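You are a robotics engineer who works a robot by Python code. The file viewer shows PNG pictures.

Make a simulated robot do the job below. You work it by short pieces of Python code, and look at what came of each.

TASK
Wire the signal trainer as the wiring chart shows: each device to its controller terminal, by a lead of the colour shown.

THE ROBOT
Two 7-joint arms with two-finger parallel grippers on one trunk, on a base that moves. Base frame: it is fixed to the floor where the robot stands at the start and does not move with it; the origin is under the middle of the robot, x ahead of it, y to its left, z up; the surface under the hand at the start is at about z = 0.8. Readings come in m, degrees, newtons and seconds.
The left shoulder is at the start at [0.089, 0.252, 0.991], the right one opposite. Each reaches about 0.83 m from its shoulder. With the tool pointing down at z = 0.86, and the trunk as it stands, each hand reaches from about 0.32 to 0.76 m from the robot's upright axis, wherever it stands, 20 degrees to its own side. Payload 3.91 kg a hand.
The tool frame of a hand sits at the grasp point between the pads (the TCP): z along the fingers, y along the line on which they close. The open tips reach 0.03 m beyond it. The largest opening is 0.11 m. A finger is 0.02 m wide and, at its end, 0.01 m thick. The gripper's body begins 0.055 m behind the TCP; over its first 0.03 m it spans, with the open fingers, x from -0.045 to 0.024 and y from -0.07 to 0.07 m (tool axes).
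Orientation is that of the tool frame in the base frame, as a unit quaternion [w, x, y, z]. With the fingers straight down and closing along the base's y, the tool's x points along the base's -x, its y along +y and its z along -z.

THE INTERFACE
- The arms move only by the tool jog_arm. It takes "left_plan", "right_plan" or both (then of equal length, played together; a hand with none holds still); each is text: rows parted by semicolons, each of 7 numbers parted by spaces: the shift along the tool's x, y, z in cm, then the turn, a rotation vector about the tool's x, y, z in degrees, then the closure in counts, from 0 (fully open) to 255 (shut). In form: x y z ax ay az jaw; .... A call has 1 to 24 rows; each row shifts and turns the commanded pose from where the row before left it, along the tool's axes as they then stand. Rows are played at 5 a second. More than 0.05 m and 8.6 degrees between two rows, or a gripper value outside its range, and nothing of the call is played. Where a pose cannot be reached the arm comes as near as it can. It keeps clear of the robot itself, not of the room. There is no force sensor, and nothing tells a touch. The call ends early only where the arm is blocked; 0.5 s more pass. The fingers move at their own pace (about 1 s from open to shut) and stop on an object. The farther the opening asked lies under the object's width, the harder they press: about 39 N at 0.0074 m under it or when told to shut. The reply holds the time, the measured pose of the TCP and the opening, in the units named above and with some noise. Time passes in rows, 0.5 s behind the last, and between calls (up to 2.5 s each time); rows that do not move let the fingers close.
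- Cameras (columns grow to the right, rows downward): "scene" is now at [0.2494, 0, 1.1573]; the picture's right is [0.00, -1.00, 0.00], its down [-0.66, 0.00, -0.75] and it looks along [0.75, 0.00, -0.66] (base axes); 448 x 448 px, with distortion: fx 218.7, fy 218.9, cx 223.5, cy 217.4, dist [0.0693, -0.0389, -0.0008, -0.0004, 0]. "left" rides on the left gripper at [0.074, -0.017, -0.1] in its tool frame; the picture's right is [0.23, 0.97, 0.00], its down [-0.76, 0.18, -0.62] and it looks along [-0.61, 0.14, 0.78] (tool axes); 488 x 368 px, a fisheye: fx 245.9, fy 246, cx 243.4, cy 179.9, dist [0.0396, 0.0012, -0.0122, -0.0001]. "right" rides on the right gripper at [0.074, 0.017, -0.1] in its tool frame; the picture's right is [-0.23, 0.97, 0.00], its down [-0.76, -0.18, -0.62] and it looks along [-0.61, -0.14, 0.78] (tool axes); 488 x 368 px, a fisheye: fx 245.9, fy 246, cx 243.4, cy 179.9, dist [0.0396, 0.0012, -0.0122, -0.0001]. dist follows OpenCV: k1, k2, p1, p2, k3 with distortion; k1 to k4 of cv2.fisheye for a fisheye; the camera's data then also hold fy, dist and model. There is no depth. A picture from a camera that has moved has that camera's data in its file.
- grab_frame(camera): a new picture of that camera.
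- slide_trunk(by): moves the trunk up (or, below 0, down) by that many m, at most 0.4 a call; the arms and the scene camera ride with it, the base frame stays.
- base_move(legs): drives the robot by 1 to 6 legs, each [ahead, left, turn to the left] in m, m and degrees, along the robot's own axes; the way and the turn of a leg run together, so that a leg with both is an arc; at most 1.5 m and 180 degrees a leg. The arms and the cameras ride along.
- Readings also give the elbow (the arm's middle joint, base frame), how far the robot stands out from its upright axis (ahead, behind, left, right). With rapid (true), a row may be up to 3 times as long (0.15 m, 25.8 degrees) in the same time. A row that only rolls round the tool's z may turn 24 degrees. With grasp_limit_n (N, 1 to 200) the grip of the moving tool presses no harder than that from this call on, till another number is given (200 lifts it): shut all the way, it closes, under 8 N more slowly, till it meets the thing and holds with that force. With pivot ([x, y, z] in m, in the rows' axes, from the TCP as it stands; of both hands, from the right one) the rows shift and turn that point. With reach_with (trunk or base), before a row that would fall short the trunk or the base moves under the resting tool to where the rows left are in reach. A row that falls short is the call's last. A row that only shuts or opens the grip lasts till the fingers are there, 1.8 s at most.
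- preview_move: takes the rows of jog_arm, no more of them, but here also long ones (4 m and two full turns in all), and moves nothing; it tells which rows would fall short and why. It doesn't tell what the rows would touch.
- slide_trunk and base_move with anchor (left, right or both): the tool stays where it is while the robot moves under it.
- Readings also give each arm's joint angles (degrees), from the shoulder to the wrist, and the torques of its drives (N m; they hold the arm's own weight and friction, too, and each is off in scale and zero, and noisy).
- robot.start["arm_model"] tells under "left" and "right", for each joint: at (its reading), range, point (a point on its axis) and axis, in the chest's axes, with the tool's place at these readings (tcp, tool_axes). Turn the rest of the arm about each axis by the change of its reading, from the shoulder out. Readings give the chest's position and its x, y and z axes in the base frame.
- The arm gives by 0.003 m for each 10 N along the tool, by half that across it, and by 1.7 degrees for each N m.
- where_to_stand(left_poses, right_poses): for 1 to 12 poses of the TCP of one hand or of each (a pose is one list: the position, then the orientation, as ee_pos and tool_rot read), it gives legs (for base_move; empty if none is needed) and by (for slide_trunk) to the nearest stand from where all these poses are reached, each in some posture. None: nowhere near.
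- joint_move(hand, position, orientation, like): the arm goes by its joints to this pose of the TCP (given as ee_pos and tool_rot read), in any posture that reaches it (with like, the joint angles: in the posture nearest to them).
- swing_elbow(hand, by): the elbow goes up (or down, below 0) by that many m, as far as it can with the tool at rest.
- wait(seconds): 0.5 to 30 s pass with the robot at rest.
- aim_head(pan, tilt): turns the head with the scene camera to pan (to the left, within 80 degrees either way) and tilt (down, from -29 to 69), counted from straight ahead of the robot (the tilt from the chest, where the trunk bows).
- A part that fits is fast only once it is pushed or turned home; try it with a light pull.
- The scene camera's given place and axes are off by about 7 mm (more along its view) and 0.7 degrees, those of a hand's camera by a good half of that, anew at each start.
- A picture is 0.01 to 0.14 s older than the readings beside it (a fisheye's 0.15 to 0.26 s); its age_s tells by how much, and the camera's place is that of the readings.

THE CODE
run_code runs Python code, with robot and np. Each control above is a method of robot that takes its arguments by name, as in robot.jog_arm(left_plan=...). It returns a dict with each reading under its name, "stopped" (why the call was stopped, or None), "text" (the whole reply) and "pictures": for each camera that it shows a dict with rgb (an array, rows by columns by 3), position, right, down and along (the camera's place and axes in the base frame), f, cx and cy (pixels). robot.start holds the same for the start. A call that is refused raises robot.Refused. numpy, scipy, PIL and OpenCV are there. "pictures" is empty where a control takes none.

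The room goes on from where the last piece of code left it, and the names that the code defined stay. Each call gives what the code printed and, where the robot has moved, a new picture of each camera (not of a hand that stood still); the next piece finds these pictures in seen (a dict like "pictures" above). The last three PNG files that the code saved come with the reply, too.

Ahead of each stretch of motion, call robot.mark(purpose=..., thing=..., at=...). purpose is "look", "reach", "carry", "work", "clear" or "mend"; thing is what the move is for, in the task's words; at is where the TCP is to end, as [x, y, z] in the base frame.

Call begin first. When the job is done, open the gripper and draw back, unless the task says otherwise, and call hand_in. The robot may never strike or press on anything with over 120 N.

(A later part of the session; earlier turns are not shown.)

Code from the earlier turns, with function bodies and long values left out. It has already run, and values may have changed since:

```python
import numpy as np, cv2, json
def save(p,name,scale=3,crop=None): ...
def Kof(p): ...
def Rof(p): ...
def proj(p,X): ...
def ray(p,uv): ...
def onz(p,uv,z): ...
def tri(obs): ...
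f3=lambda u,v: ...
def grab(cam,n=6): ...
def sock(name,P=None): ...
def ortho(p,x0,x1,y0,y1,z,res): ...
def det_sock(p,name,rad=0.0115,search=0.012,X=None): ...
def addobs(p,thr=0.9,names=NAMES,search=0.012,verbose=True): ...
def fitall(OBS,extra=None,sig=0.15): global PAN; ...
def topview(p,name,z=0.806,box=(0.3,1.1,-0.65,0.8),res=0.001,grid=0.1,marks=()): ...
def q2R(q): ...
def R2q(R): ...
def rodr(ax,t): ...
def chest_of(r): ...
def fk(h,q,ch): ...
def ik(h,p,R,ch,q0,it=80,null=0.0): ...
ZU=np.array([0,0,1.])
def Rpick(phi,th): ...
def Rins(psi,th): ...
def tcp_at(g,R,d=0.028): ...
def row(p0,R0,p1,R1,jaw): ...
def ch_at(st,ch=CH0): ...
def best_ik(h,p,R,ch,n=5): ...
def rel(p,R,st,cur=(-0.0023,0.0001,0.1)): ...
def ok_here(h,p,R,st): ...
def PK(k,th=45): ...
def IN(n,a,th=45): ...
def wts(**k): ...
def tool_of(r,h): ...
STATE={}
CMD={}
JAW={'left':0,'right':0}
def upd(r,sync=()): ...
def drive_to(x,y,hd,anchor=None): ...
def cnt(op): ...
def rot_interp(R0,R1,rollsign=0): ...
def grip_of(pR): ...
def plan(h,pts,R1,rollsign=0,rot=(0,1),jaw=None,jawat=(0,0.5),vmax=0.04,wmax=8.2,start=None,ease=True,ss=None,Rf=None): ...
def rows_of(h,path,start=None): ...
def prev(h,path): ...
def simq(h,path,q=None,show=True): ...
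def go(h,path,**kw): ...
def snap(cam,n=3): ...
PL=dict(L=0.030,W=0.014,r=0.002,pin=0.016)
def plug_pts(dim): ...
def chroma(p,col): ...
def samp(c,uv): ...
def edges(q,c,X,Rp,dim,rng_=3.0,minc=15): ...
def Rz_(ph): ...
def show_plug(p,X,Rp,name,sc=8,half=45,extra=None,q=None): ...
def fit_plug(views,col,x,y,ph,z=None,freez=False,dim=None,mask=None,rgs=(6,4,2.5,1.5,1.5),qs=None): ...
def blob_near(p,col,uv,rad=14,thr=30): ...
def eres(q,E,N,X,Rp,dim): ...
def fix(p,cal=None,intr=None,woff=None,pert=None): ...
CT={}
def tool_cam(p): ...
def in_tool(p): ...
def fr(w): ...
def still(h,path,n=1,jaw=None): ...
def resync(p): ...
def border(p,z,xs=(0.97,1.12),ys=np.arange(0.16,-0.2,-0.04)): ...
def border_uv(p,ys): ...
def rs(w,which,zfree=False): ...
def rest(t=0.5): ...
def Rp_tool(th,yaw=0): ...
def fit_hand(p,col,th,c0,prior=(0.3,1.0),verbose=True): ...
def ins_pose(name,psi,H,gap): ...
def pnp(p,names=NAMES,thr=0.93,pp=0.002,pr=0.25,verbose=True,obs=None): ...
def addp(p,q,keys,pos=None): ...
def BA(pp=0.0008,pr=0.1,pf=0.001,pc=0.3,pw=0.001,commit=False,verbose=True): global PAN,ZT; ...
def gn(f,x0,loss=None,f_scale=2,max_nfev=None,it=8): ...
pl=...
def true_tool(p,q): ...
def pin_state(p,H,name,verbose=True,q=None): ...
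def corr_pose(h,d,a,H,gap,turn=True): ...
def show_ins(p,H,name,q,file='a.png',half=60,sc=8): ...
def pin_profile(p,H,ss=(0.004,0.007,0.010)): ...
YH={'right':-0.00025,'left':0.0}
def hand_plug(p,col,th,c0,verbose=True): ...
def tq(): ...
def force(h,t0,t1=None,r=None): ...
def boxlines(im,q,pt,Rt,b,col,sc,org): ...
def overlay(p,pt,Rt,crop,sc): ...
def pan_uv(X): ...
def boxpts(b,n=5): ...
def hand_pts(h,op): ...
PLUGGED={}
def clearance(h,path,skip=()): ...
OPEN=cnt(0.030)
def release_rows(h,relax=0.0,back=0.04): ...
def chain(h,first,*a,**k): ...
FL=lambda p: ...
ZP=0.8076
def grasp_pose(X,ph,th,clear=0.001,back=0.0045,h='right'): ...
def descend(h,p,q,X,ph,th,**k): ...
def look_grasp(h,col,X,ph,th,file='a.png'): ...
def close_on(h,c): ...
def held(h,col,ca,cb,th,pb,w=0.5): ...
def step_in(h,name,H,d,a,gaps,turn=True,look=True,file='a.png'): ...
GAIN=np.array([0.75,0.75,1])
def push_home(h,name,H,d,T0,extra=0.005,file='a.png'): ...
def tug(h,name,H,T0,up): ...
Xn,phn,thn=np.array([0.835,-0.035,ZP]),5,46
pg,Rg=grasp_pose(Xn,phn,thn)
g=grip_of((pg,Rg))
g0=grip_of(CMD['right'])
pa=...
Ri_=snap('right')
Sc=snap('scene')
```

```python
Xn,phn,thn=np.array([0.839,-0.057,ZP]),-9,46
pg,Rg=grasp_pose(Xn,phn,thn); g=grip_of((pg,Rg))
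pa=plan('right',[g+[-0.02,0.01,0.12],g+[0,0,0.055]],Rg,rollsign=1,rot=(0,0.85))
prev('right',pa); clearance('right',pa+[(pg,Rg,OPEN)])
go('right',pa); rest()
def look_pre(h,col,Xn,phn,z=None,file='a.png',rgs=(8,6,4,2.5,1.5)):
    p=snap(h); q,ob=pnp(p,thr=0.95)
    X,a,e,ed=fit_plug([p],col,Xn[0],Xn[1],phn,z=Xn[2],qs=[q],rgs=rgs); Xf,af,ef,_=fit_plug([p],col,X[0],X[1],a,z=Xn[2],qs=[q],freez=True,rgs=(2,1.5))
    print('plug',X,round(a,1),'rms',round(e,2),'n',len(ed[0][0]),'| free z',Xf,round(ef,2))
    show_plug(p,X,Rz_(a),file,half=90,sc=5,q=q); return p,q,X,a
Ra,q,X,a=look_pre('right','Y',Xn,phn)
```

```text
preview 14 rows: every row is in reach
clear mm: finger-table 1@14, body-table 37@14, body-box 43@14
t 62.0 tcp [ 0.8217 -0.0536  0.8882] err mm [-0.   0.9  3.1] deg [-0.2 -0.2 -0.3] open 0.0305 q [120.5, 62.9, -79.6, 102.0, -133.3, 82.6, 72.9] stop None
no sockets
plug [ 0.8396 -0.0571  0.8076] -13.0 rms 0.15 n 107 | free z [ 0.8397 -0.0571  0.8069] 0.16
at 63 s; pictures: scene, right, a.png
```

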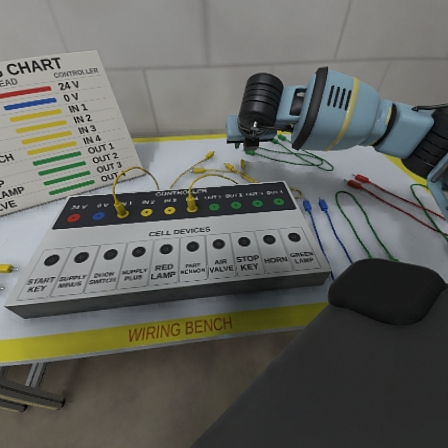

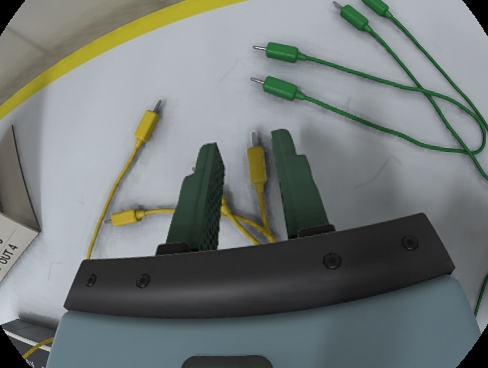

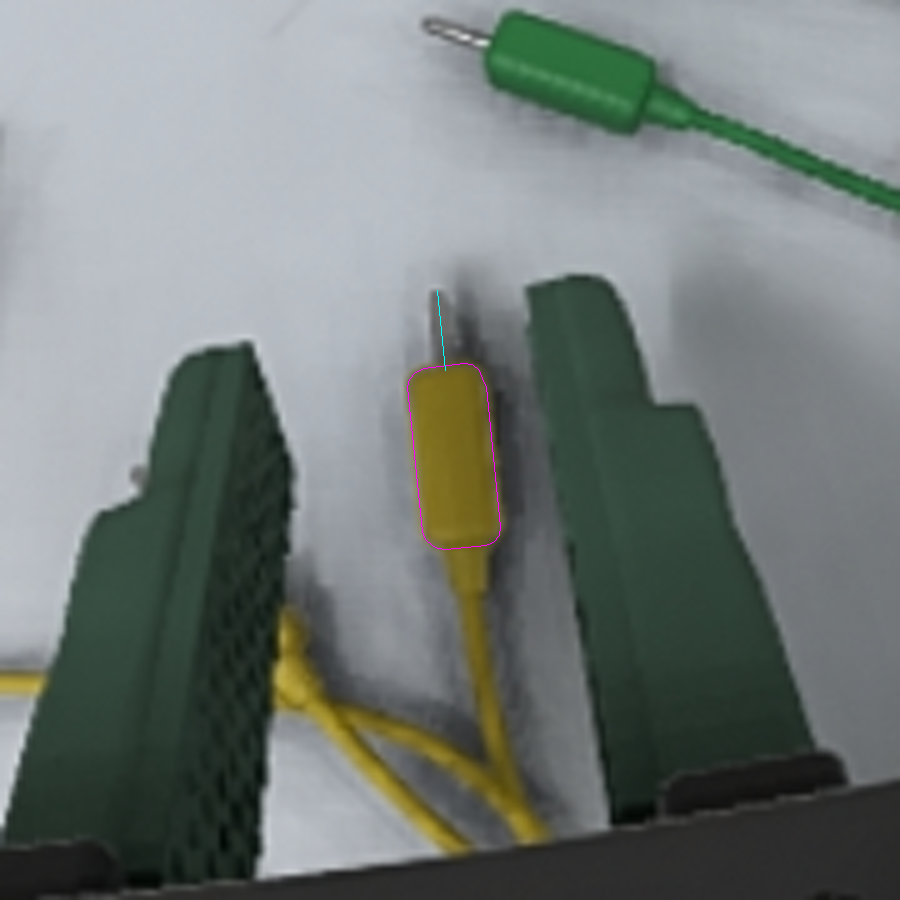

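```python
def close_on(h,c):
    p,R=CMD[h]; lat=c[1]-YH[h]; p1=p+R[:,1]*lat*0.7 if abs(lat)>0.0035 else p
    go(h,([(p1,R,JAW[h]+10)] if p1 is not p else [])+[(p1,R,255)]); rest()
def grasp(h,col,p,q,X,a,th,**k):
    descend(h,p,q,X,a,th,**k); ca,cb,th2,pb=look_grasp(h,col,X,a,th)
    Rp=Rp_tool(th2); u=Rp.T@cb; t=np.radians(th2); fwd=0.0296*np.cos(t)+0.01*np.sin(t); low=0.0296*np.sin(t)+0.009*np.cos(t)
    bk=u[0]+PL['L']/2-fwd; cl=-u[2]+0.006-low; print('finger corner behind plug face mm',round(bk*1e3,1))
    if not(0.002<bk<0.009 and cl<0.0035 and abs(u[1])<0.007): print('NOT CLOSED'); return None,(ca,cb,th2,pb)
    close_on(h,cb); c0,H,pc=held(h,col,ca,cb,th2,pb); return dict(c0=c0,H=H,th=th2,col=col,p=pc),None
G,bad=grasp('right','Y',Ra,q,X,a,thn)
if G:
    pi_,Ri=ins_pose('C4',14,G['H'],0.010); g0=grip_of(CMD['right']); g1=grip_of((pi_,Ri))
    pa=plan('right',[g0+[0,0.003,0.05],[0.81,0.06,0.96],[0.73,0.17,0.985],g1+[0.012,0.004,0.05],g1],Ri,rollsign=-1,rot=(0.08,0.85),wmax=10.5)
    print(rot_interp(CMD['right'][1],Ri,-1)[1]); prev('right',pa); clearance('right',pa); simq('right',pa)
```

```text
clear mm: finger-table 1@0, body-table 37@0, body-box 43@0
t 63.7 tcp [ 0.8231 -0.0542  0.8313] err mm [-1.8 -0.6  2.6] deg [-0.   0.1  0.3] open 0.0305 q [115.1, 61.7, -80.2, 100.5, -137.7, 80.6, 78.8] stop None
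no sockets
plug in tool (along,across,up mm): by height [ 17.2   2.2 -24.7] by size [ 17.1   2.1 -24.3] rms 0.13 0.12 th 46.1 yaw -0.2
finger tip above the support mm 2.7
finger corner behind plug face mm 4.2
t 64.7 tcp [ 0.8232 -0.0541  0.8316] err mm [-1.7 -0.5  2.9] deg [-0.1  0.2 -0.3] open 0.0117 q [115.1, 61.5, -80.2, 100.4, -137.8, 81.0, 79.2] stop None
no sockets
no sockets
hand rose mm 0.04 opening 0.0116
in hand: along, across, up, yaw [-0.02  0.69  0.02 -0.07] n 92 rms 0.27
-199.42277656878423
preview 23 rows: every row is in reach
clear mm: finger-plug 15@22, finger-table 19@0, finger-box 29@22
   5 [ 132.   57.  -85.  100. -126.   86.   30.] 0.0 elbow [ 0.54 -0.26  1.02]
   11 [ 141.   45.  -88.   99. -120.   89.  -24.] 0.0 elbow [ 0.56 -0.2   1.06]
   17 [ 145.   38.  -90.  109. -117.   92.  -73.] 0.0 elbow [ 0.56 -0.16  1.09]
   22 [ 139.   40.  -95.  128. -126.   93.  -82.] 0.0 elbow [ 0.57 -0.17  1.05]
at 65 s; pictures: scene, right, a.png
```

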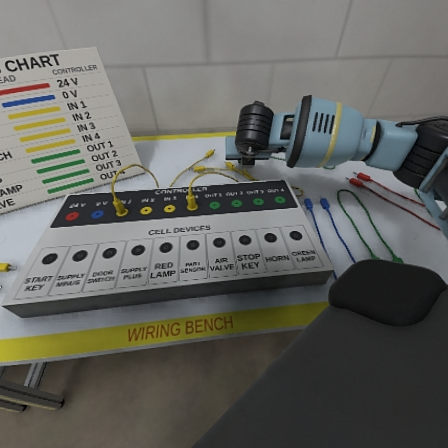

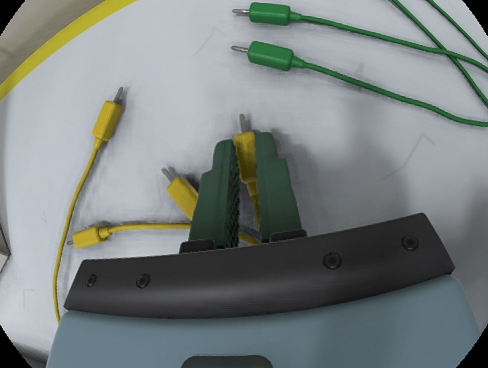

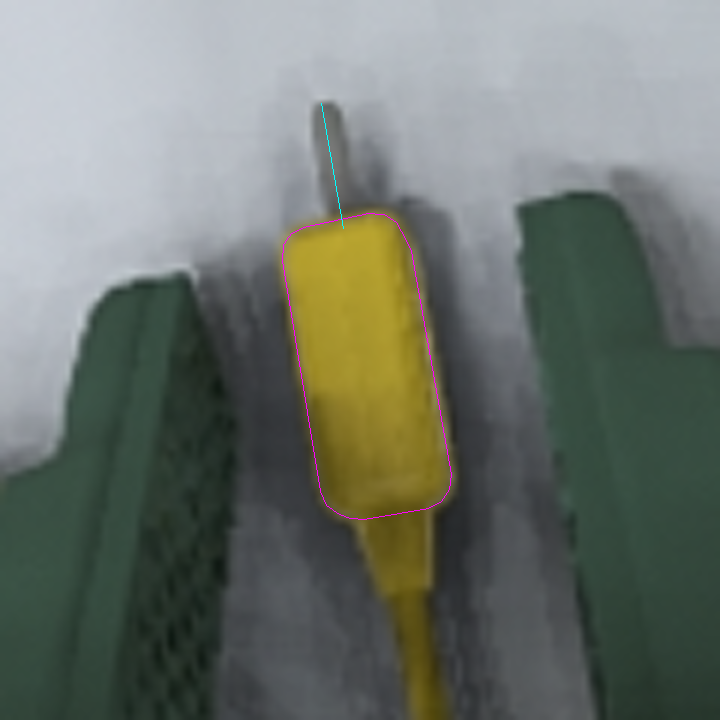

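```python
pi_,Ri=ins_pose('C4',6,G['H'],0.010); g1=grip_of((pi_,Ri))
pa=plan('right',[g0+[0,0.003,0.05],[0.81,0.06,0.96],[0.73,0.17,0.985],g1+[0.012,0.002,0.05],g1],Ri,rollsign=-1,rot=(0.08,0.85),wmax=10.2)
t=prev('right',pa); pe,Re_=ins_pose('C4',6,G['H'],-0.014); clearance('right',pa+[(pe,Re_,OPEN)])
def hover_look(h,name,G,file='a.png',scene=True):
    p=snap(h); H=hand_plug(p,G['col'],G['th'],G['c0']); dH=(H[0]-G['H'][0])@H[1][:,0]
    print('slip since grasp mm',round(dH*1e3,2))
    d,a,q,_=pin_state(p,G['H'],name); show_ins(p,G['H'],name,q,file); return d,a,p
if 'every row' in t:
    robot.mark(purpose='carry',thing='third yellow lead plug to IN 3',at=FL(pi_))
    go('right',pa,rapid=True); rest()
    d,a,Rd=hover_look('right','C4',G); save(snap('left'),'b.png',5,(0,40,200,240))
```

```text
preview 23 rows: every row is in reach
clear mm: finger-plug 4@23, finger-box 5@23, finger-table 19@0, cam-box 32@23
t 70.2 tcp [0.6129 0.1658 0.9038] err mm [-1.5  0.4 -2.6] deg [ 0.1 -0.1 -0.1] open 0.0117 q [145.0, 34.4, -102.1, 125.7, -121.8, 95.1, -71.0] stop None
in hand: along, across, up, yaw [-0.11  0.41  0.01 -0.07] n 92 rms 0.31
slip since grasp mm -0.09
pnp right ['C0', 'C1', 'C3', 'C4', 'C6', 'C7'] shift [ 0.3  0.2 -0.3] turn [-0.01  0.01  0.04] rms px 0.07
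C4 tip offset mm: ahead -1.3 left 0.4 up 9.1  lean deg: ahead -0.0 left 0.1
at 71 s; pictures: scene, right, a.png, b.png
```

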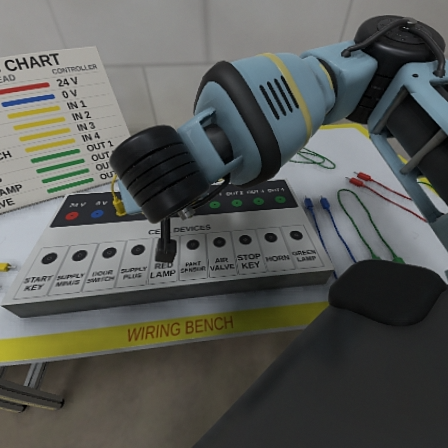

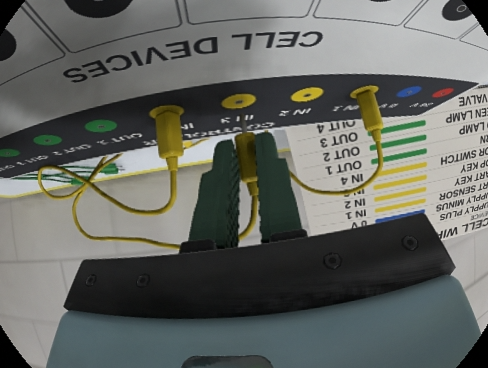

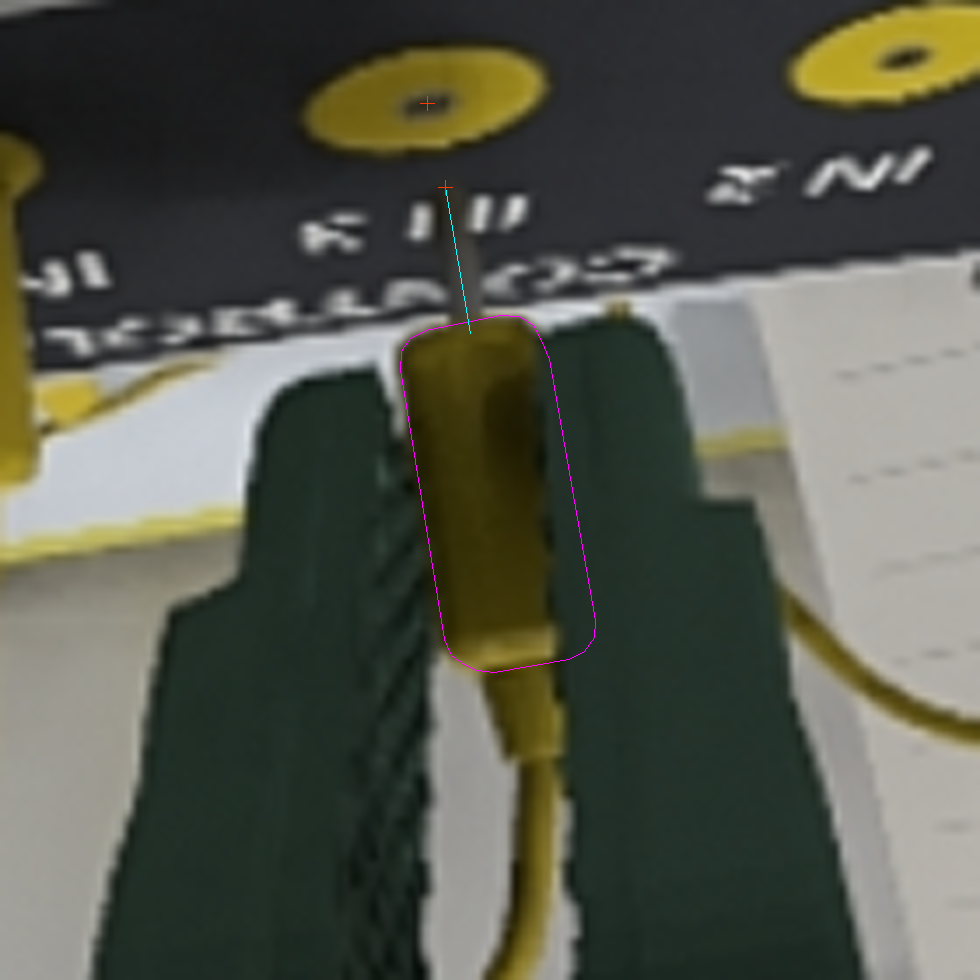

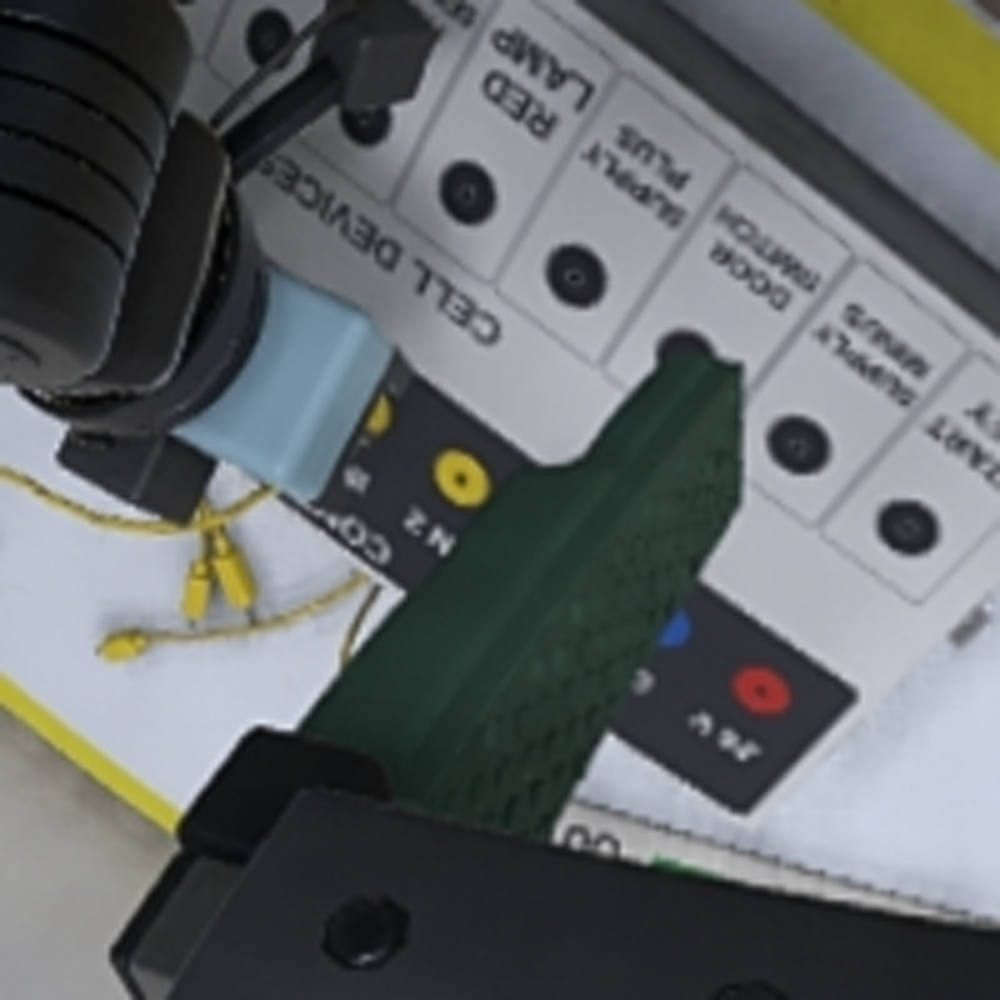

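```python
LAB={'C0':'24 V','C1':'0 V','C2':'IN 1','C3':'IN 2','C4':'IN 3','C5':'IN 4','C6':'OUT 1','C7':'OUT 2','C8':'OUT 3','C9':'OUT 4','D0':'START KEY','D1':'SUPPLY MINUS','D2':'DOOR SWITCH','D3':'SUPPLY PLUS','D4':'RED LAMP','D5':'PART SENSOR','D6':'AIR VALVE','D7':'STOP KEY','D8':'HORN','D9':'GREEN LAMP'}
COLN={'Y':'yellow','G':'green','R':'red','B':'blue'}
def insert(h,name,G,d,a):
    H=G['H']
    robot.mark(purpose='work',thing='push %s plug into %s'%(COLN[G['col']],LAB[name]),at=FL(corr_pose(h,d,a,H,-0.014)[0]))
    for k in range(3):
        gaps=[max(0.0025,d[2]*0.55),0.0025] if d[2]>0.005 else [0.0025]
        d,a,p=step_in(h,name,H,d*GAIN,a,gaps,turn=(k==0))
        if np.hypot(*d[:2])<0.0022: break
    T0=np.array(STATE[h+'_joint torques'])
    d,a,p=step_in(h,name,H,d*GAIN,a,[0.0008,-0.003,-0.0065],turn=False); f=force(h,T0); print('force',f.round(1))
    if d[2]>-0.0032 or f[2]>7: print('NOT IN'); return False,d,a,T0
    d,pc=push_home(h,name,H,d,T0,extra=0.006)
    ok=d[2]<-0.013
    if ok: PLUGGED[name]=G['col']
    return ok,d,a,T0
ok,d,a,T0=insert('right','C4',G,d,a); print(ok)
```

```text
t 71.7 tcp [0.6143 0.1668 0.9005] err mm [-1.1  1.5  0.7] deg [ 0.2 -0.1 -0.1] open 0.0117 q [144.5, 34.3, -102.4, 125.5, -122.5, 94.8, -70.8] stop None
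pnp right ['C0', 'C1', 'C3', 'C4', 'C6', 'C7'] shift [0.7 0.5 0.2] turn [ 0.12 -0.03 -0.06] rms px 0.07
C4 tip offset mm: ahead -0.2 left 0.8 up 4.3  lean deg: ahead 0.1 left 0.1
t 73.1 tcp [0.6148 0.1664 0.8909] err mm [-0.8  1.7  1.9] deg [ 0.1 -0.2 -0.1] open 0.0117 q [143.6, 34.2, -103.1, 125.7, -123.8, 94.7, -70.1] stop None
pnp right ['C1', 'C3', 'C6', 'C7'] shift [ 0.7  0.1 -0.2] turn [ 0.08 -0.01 -0.08] rms px 0.04
C4 tip offset mm: ahead 0.2 left 0.1 up -3.7  lean deg: ahead 0.2 left -0.0
force [ 0.5 -1.1  2.4]
t 74.6 tcp [0.6147 0.1656 0.8816] err mm [-0.9  0.9  8.7] deg [ 0.4 -0.8  0.1] open 0.0116 q [142.3, 34.1, -104.2, 126.1, -126.1, 94.6, -69.0] stop None
force [-1.7 -1.  13.1]
pnp right ['D3', 'D5', 'C3', 'C6', 'C7'] shift [ 0.3  1.2 -0.1] turn [-0.06  0.   -0.09] rms px 0.1
C4 tip offset mm: ahead 0.5 left 0.1 up -13.9  lean deg: ahead 1.0 left 0.1
True
at 75 s; pictures: scene, right, a.png
```

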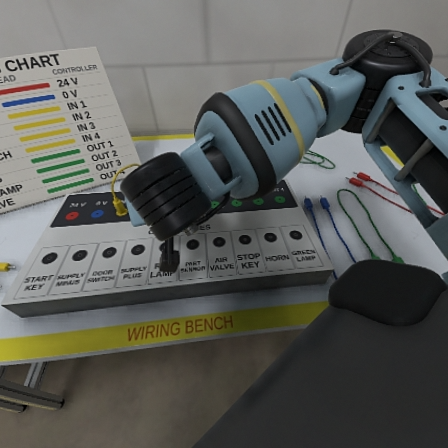

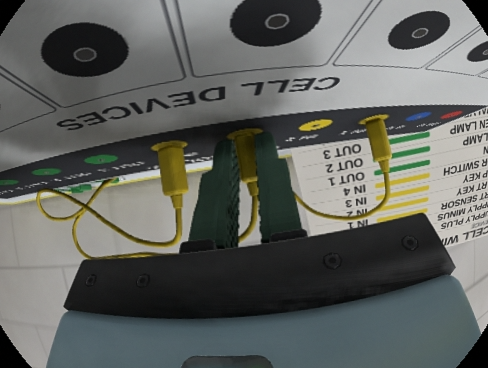

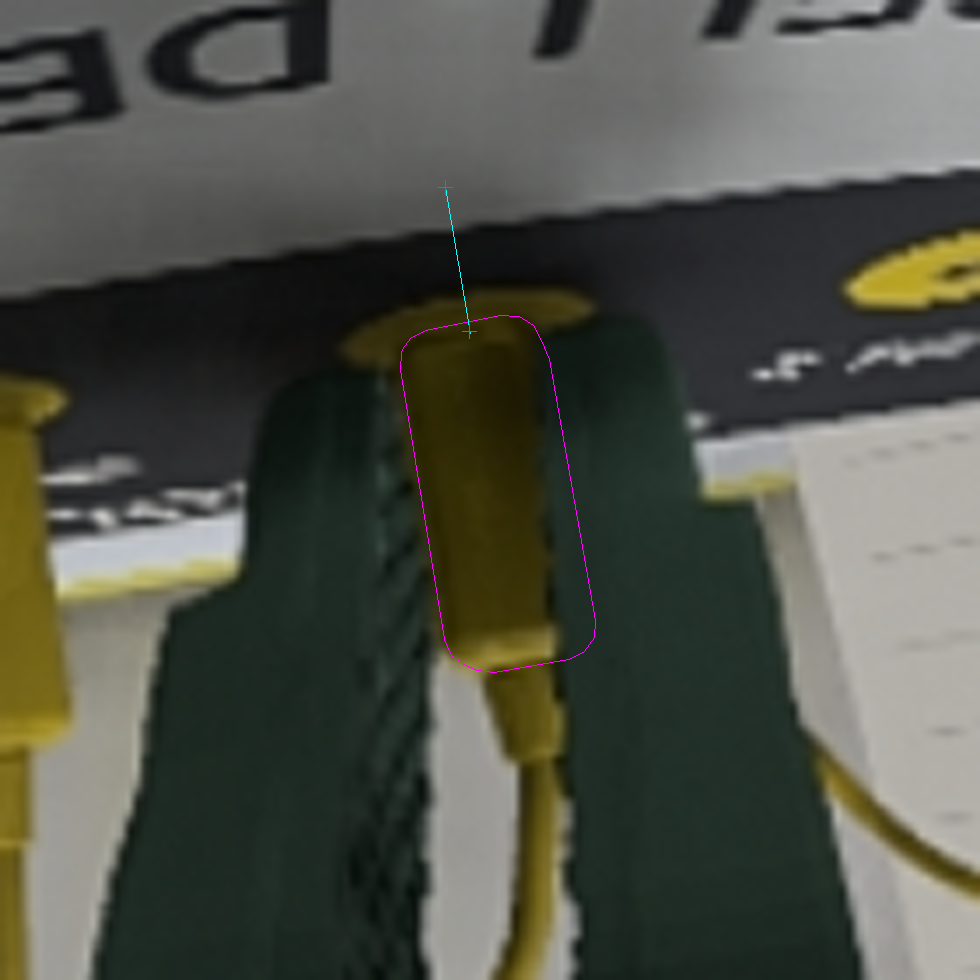

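```python
def release(h,name,col,op=0.024,back=0.035,up=0.006,free=0.0):
    p,R=CMD[h]; ez=STATE[h+'_ee_pos'][2]-p[2]-free; p=p+ZU*np.clip(ez-0.001,0,0.008); j=cnt(op)
    rows=[(p,R,255),(p,R,j),(p-R[:,2]*back*0.4,R,j),(p-R[:,2]*back+ZU*up,R,j)]
    robot.mark(purpose='clear',thing='%s plug in %s'%(COLN[col],LAB[name]),at=FL(rows[-1][0])); go(h,rows)
    e=np.array(STATE[h+'_ee_pos'])-CMD[h][0]
    if np.linalg.norm(e)>0.006: CMD[h]=(np.array(STATE[h+'_ee_pos']),CMD[h][1])
release('right','C4','Y')
Xn,phn,thn=np.array([pl['G3b'][0],pl['G3b'][1],ZP]),47.5,46
pg,Rg=grasp_pose(Xn,phn,thn); g=grip_of((pg,Rg)); g0=grip_of(CMD['right'])
pa=plan('right',[g0+[-0.005,-0.003,0.06],[0.66,0.10,1.03],[0.80,-0.03,1.02],g+[0,0,0.12],g+[0,0,0.055]],Rg,rollsign=1,rot=(0.1,0.85),jaw=OPEN)
t=prev('right',pa); clearance('right',pa)
for i in(8,10,12,14): print(i,pa[i][0],pa[i][1]@CT['right'][0]+pa[i][0],pa[i][1]@CT['right'][1][:,2])
```

```text
t 76.6 tcp [0.5887 0.1647 0.9122] err mm [-1.8  2.6  1.4] deg [ 0.  -0.   0.1] open 0.0246 q [145.9, 32.8, -100.8, 128.6, -119.3, 98.1, -67.9] stop None
preview 24 rows: every row is in reach
clear mm: finger-plug 28@0
8 [0.6683 0.0662 1.0498] [0.5666 0.1074 1.1107] [ 0.809  -0.3483 -0.4736]
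10 [0.7024 0.0323 1.0483] [0.6138 0.0746 1.1266] [ 0.7011 -0.3587 -0.6163]
12 [ 0.7384 -0.0016  1.0456] [0.6656 0.0366 1.1404] [ 0.5731 -0.3268 -0.7515]
14 [ 0.7735 -0.0322  1.0419] [ 0.7181 -0.003   1.1507] [ 0.4304 -0.2541 -0.8661]
at 77 s; pictures: scene, right
```

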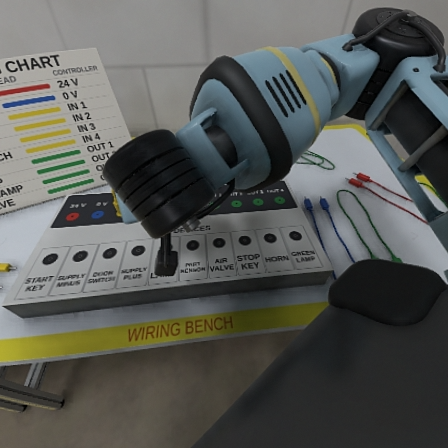

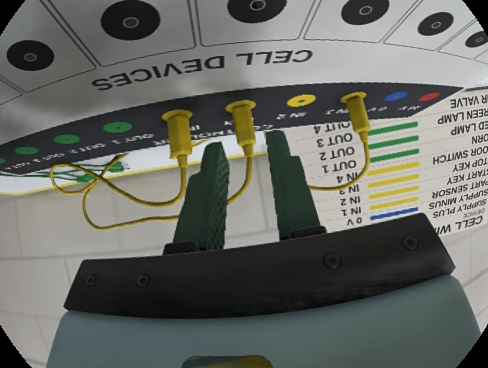

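```python
robot.mark(purpose='reach',thing='plug of the first green lead',at=FL(pg))
go('right',pa[:11]); rest()
Ri_=snap('right'); Sc=snap('scene'); save(Ri_,'a.png',4,(0,0,400,270)); save(Sc,'b.png',6,(90,110,360,250))
topview(Ri_,'c.png',z=0.806,box=(0.55,1.0,-0.3,0.3),res=0.0005,grid=0.05)
```

```text
t 79.4 tcp [0.7009 0.0341 1.0503] err mm [-1.5  1.8  2. ] deg [ 0.  -0.  -0.1] open 0.0287 q [147.7, 62.8, -80.4, 114.9, -102.8, 85.2, -45.3] stop None
at 80 s; pictures: scene, right, a.png, b.png, c.png
```

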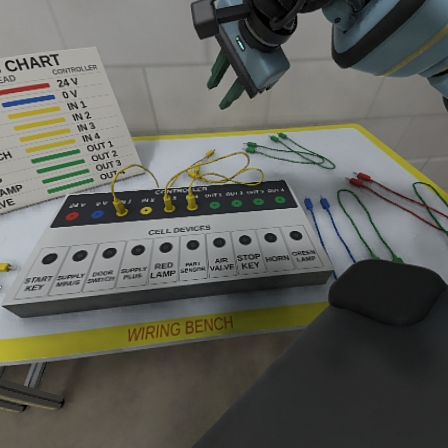

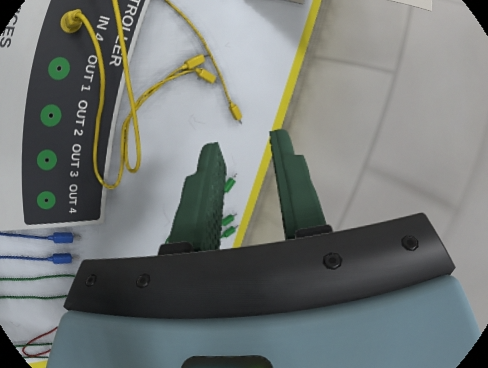

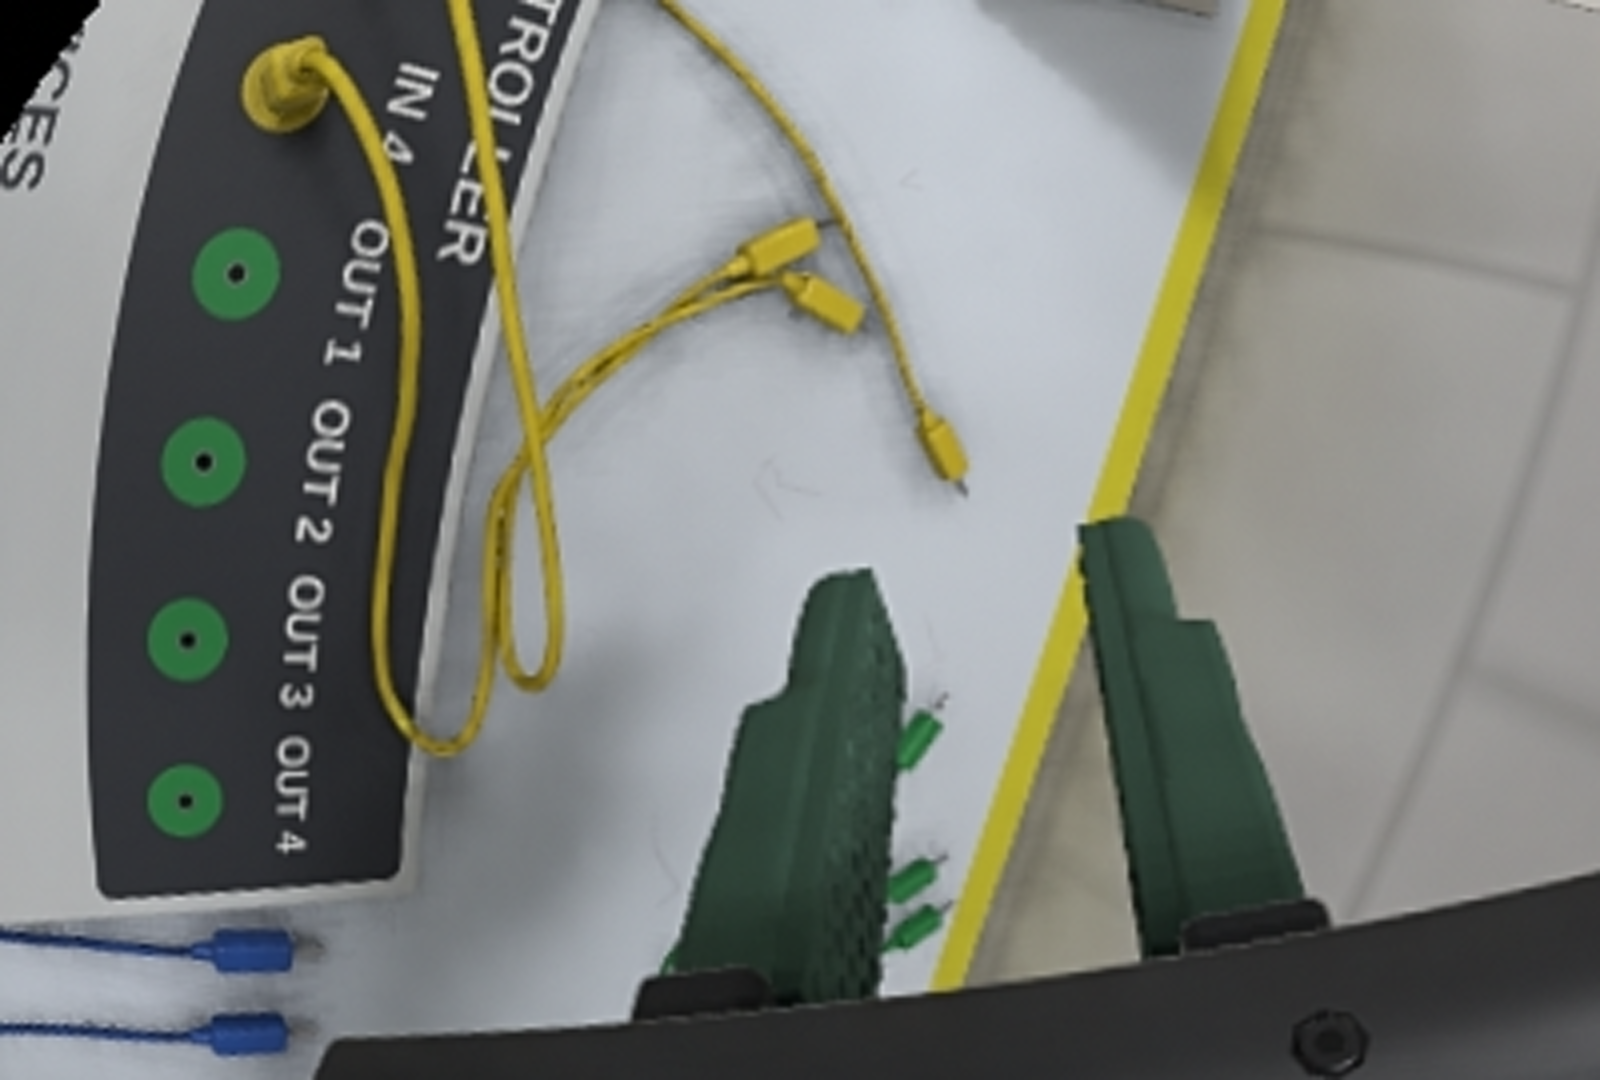

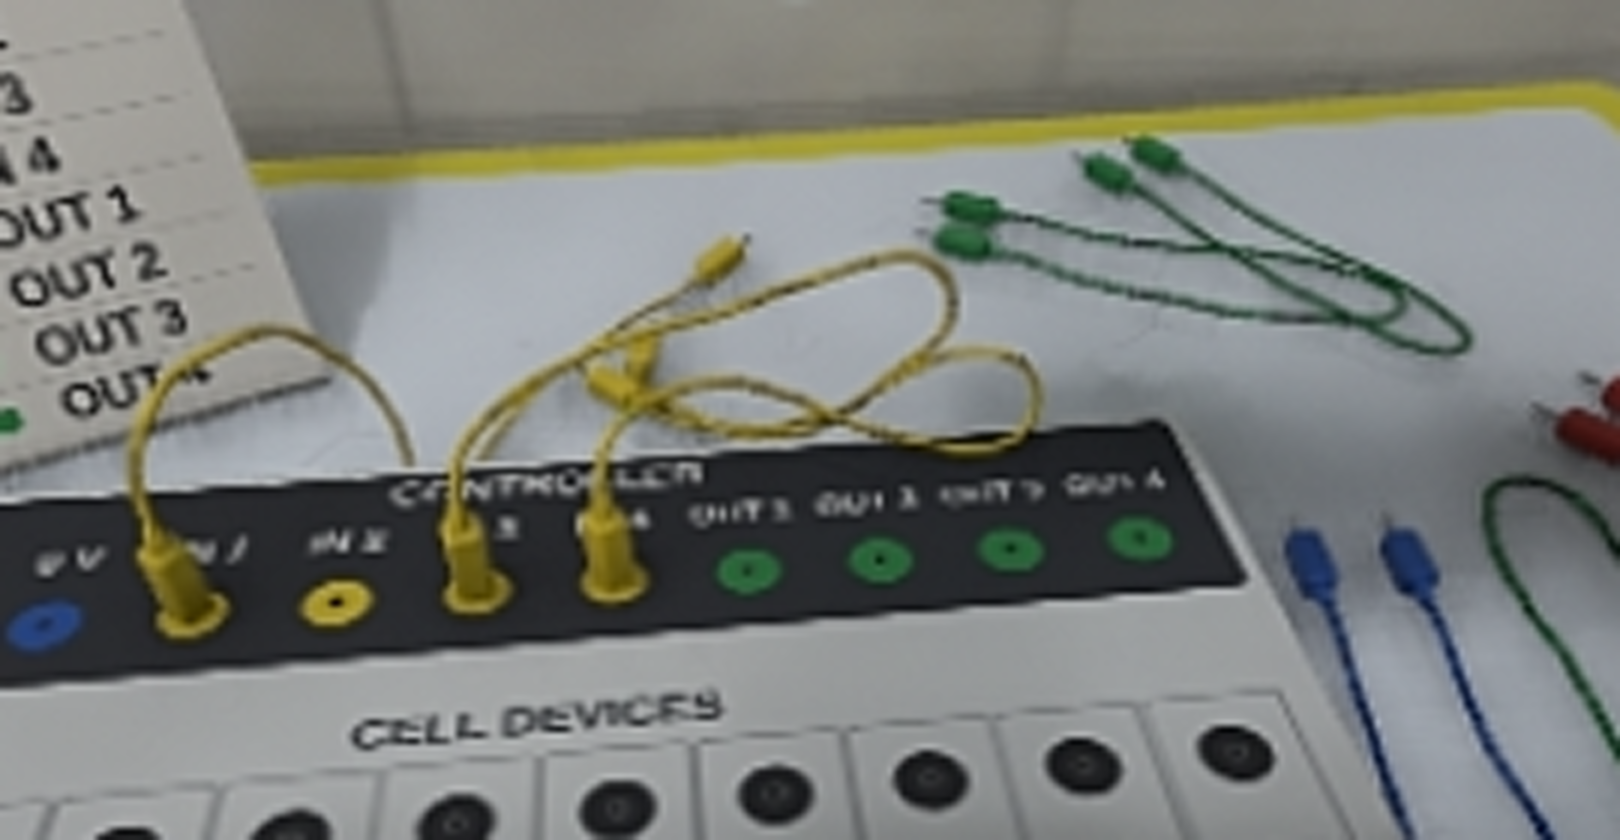

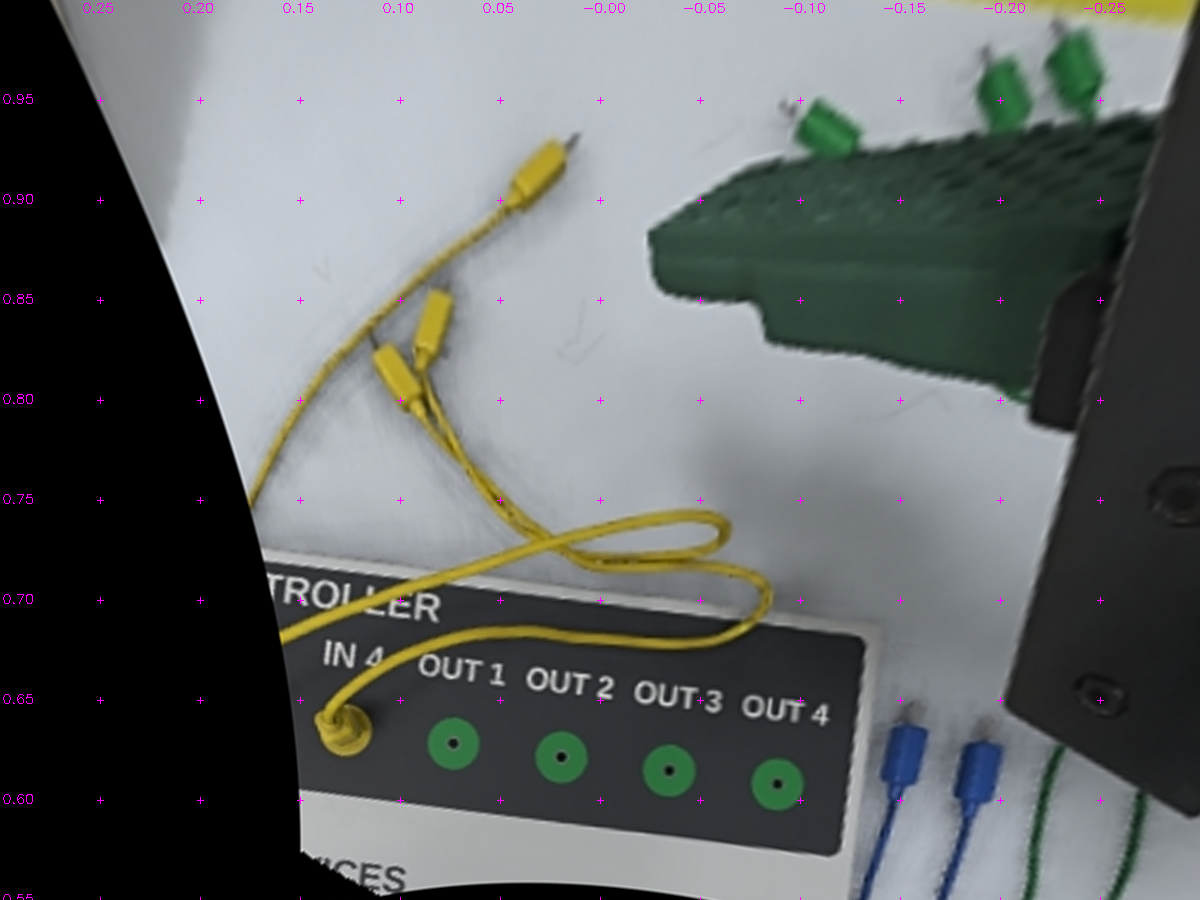

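```python
save(Ra,'a.png',12,(390,60,488,190)); save(G['p'],'b.png',12,(400,0,488,140))
```

```text
at 80 s; pictures: a.png, b.png
```

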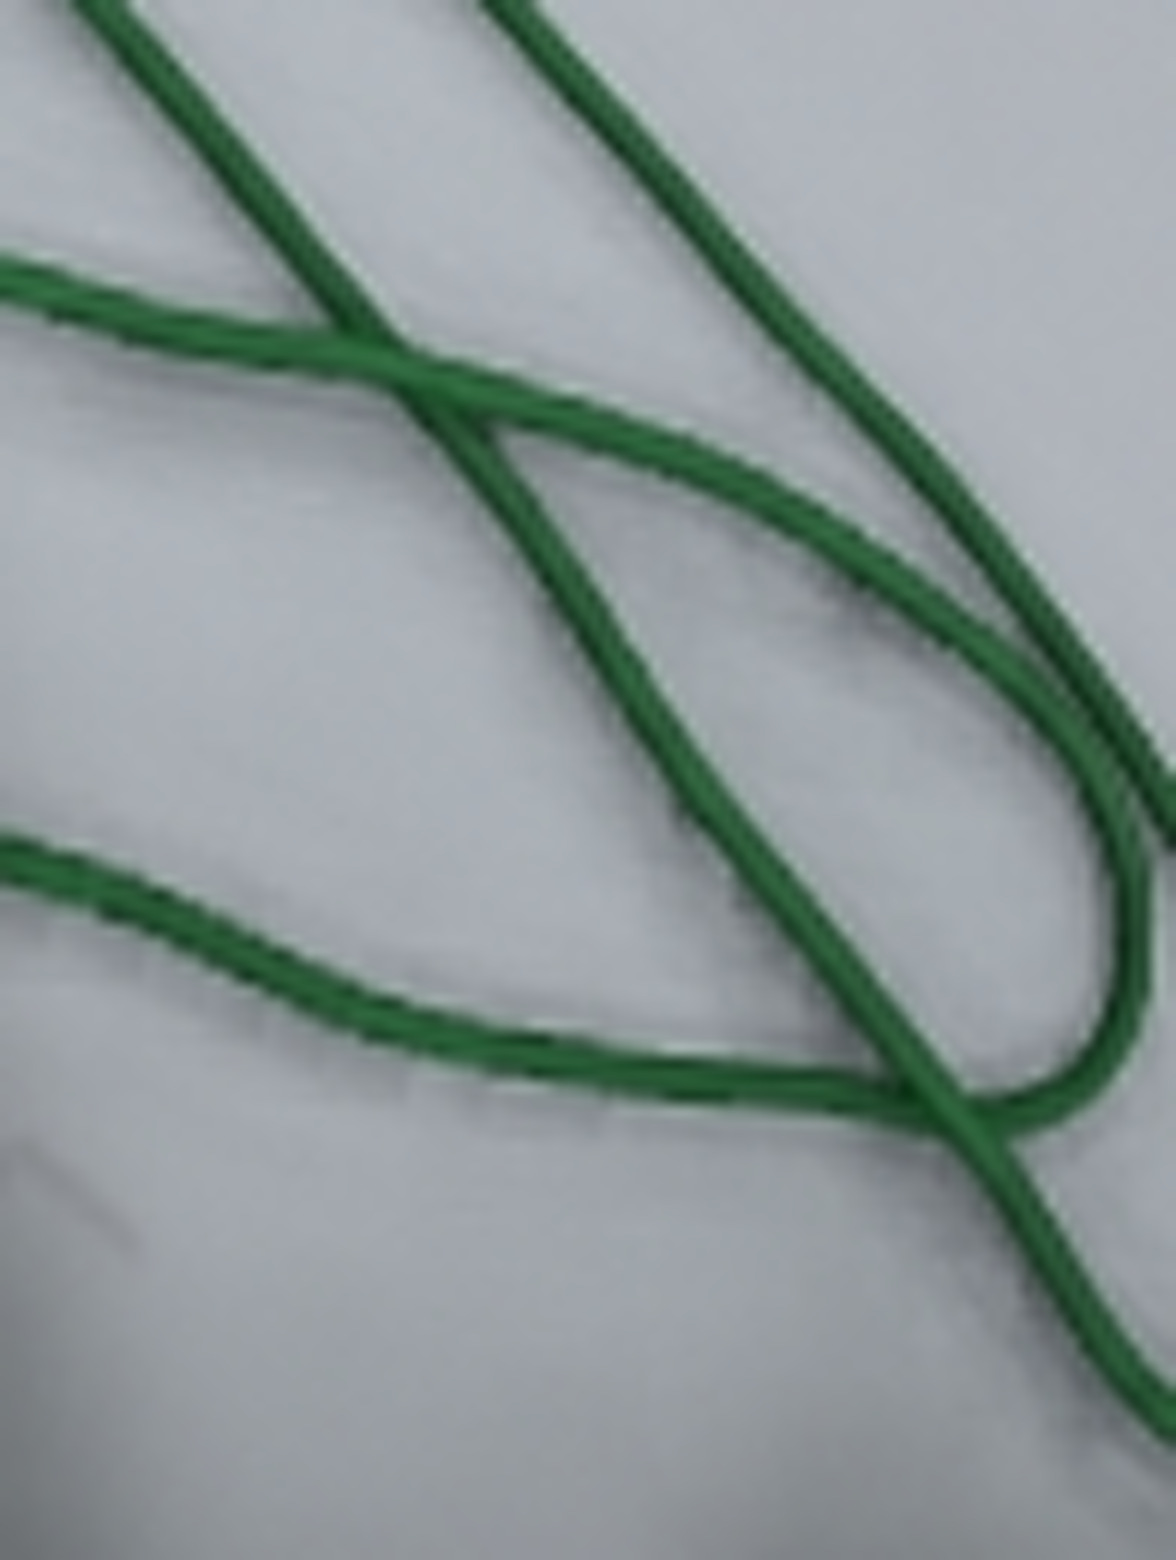

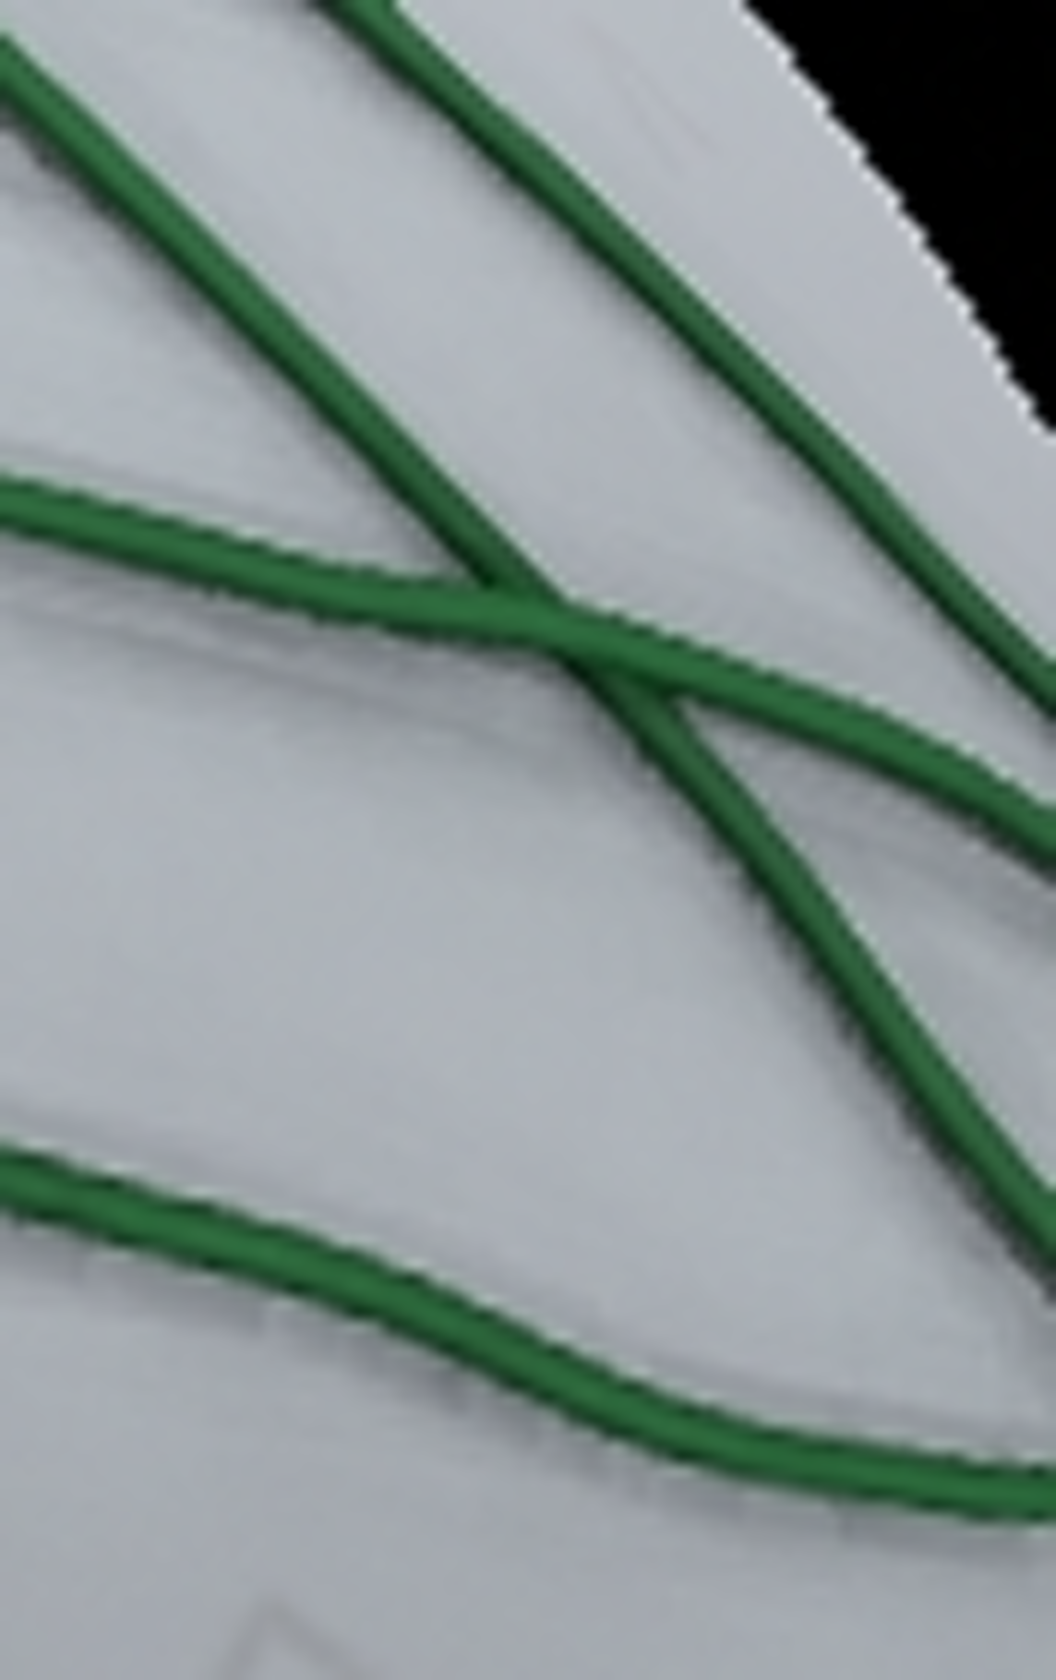

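```python
go('right',pa[11:]); rest()
Ra,q,X,a=look_pre('right','G',Xn,phn,file='b.png')
if np.linalg.norm(X-Xn)<0.006 and abs(a-phn)<5:
    G,bad=grasp('right','G',Ra,q,X,a,thn)
```

```text
t 83.0 tcp [ 0.8862 -0.1092  0.8855] err mm [-0.1  2.   0.4] deg [-0.1 -0.1 -0.4] open 0.0298 q [122.7, 68.2, -79.8, 70.1, -75.9, 55.5, -25.9] stop None
pnp right ['D7', 'C8'] shift [ 0.6 -0.5 -0.1] turn [ 0.04  0.06 -0.11] rms px 0.01
plug [ 0.8974 -0.0986  0.8076] 47.5 rms 0.2 n 107 | free z [ 0.8976 -0.098   0.8043] 0.12
clear mm: finger-table 1@0, body-table 37@0
t 84.6 tcp [ 0.886  -0.1111  0.8329] err mm [-0.9 -0.8  3.4] deg [-0.1  0.   0.2] open 0.0298 q [116.1, 68.2, -79.8, 69.9, -74.0, 49.6, -29.4] stop None
no sockets
plug in tool (along,across,up mm): by height [ 18.5  -0.  -25.2] by size [ 18.9   0.1 -26.6] rms 0.32 0.24 th 46.1 yaw 0.7
finger tip above the support mm 5.1
finger corner behind plug face mm 6.0
NOT CLOSED
at 85 s; pictures: scene, right, b.png, a.png
```

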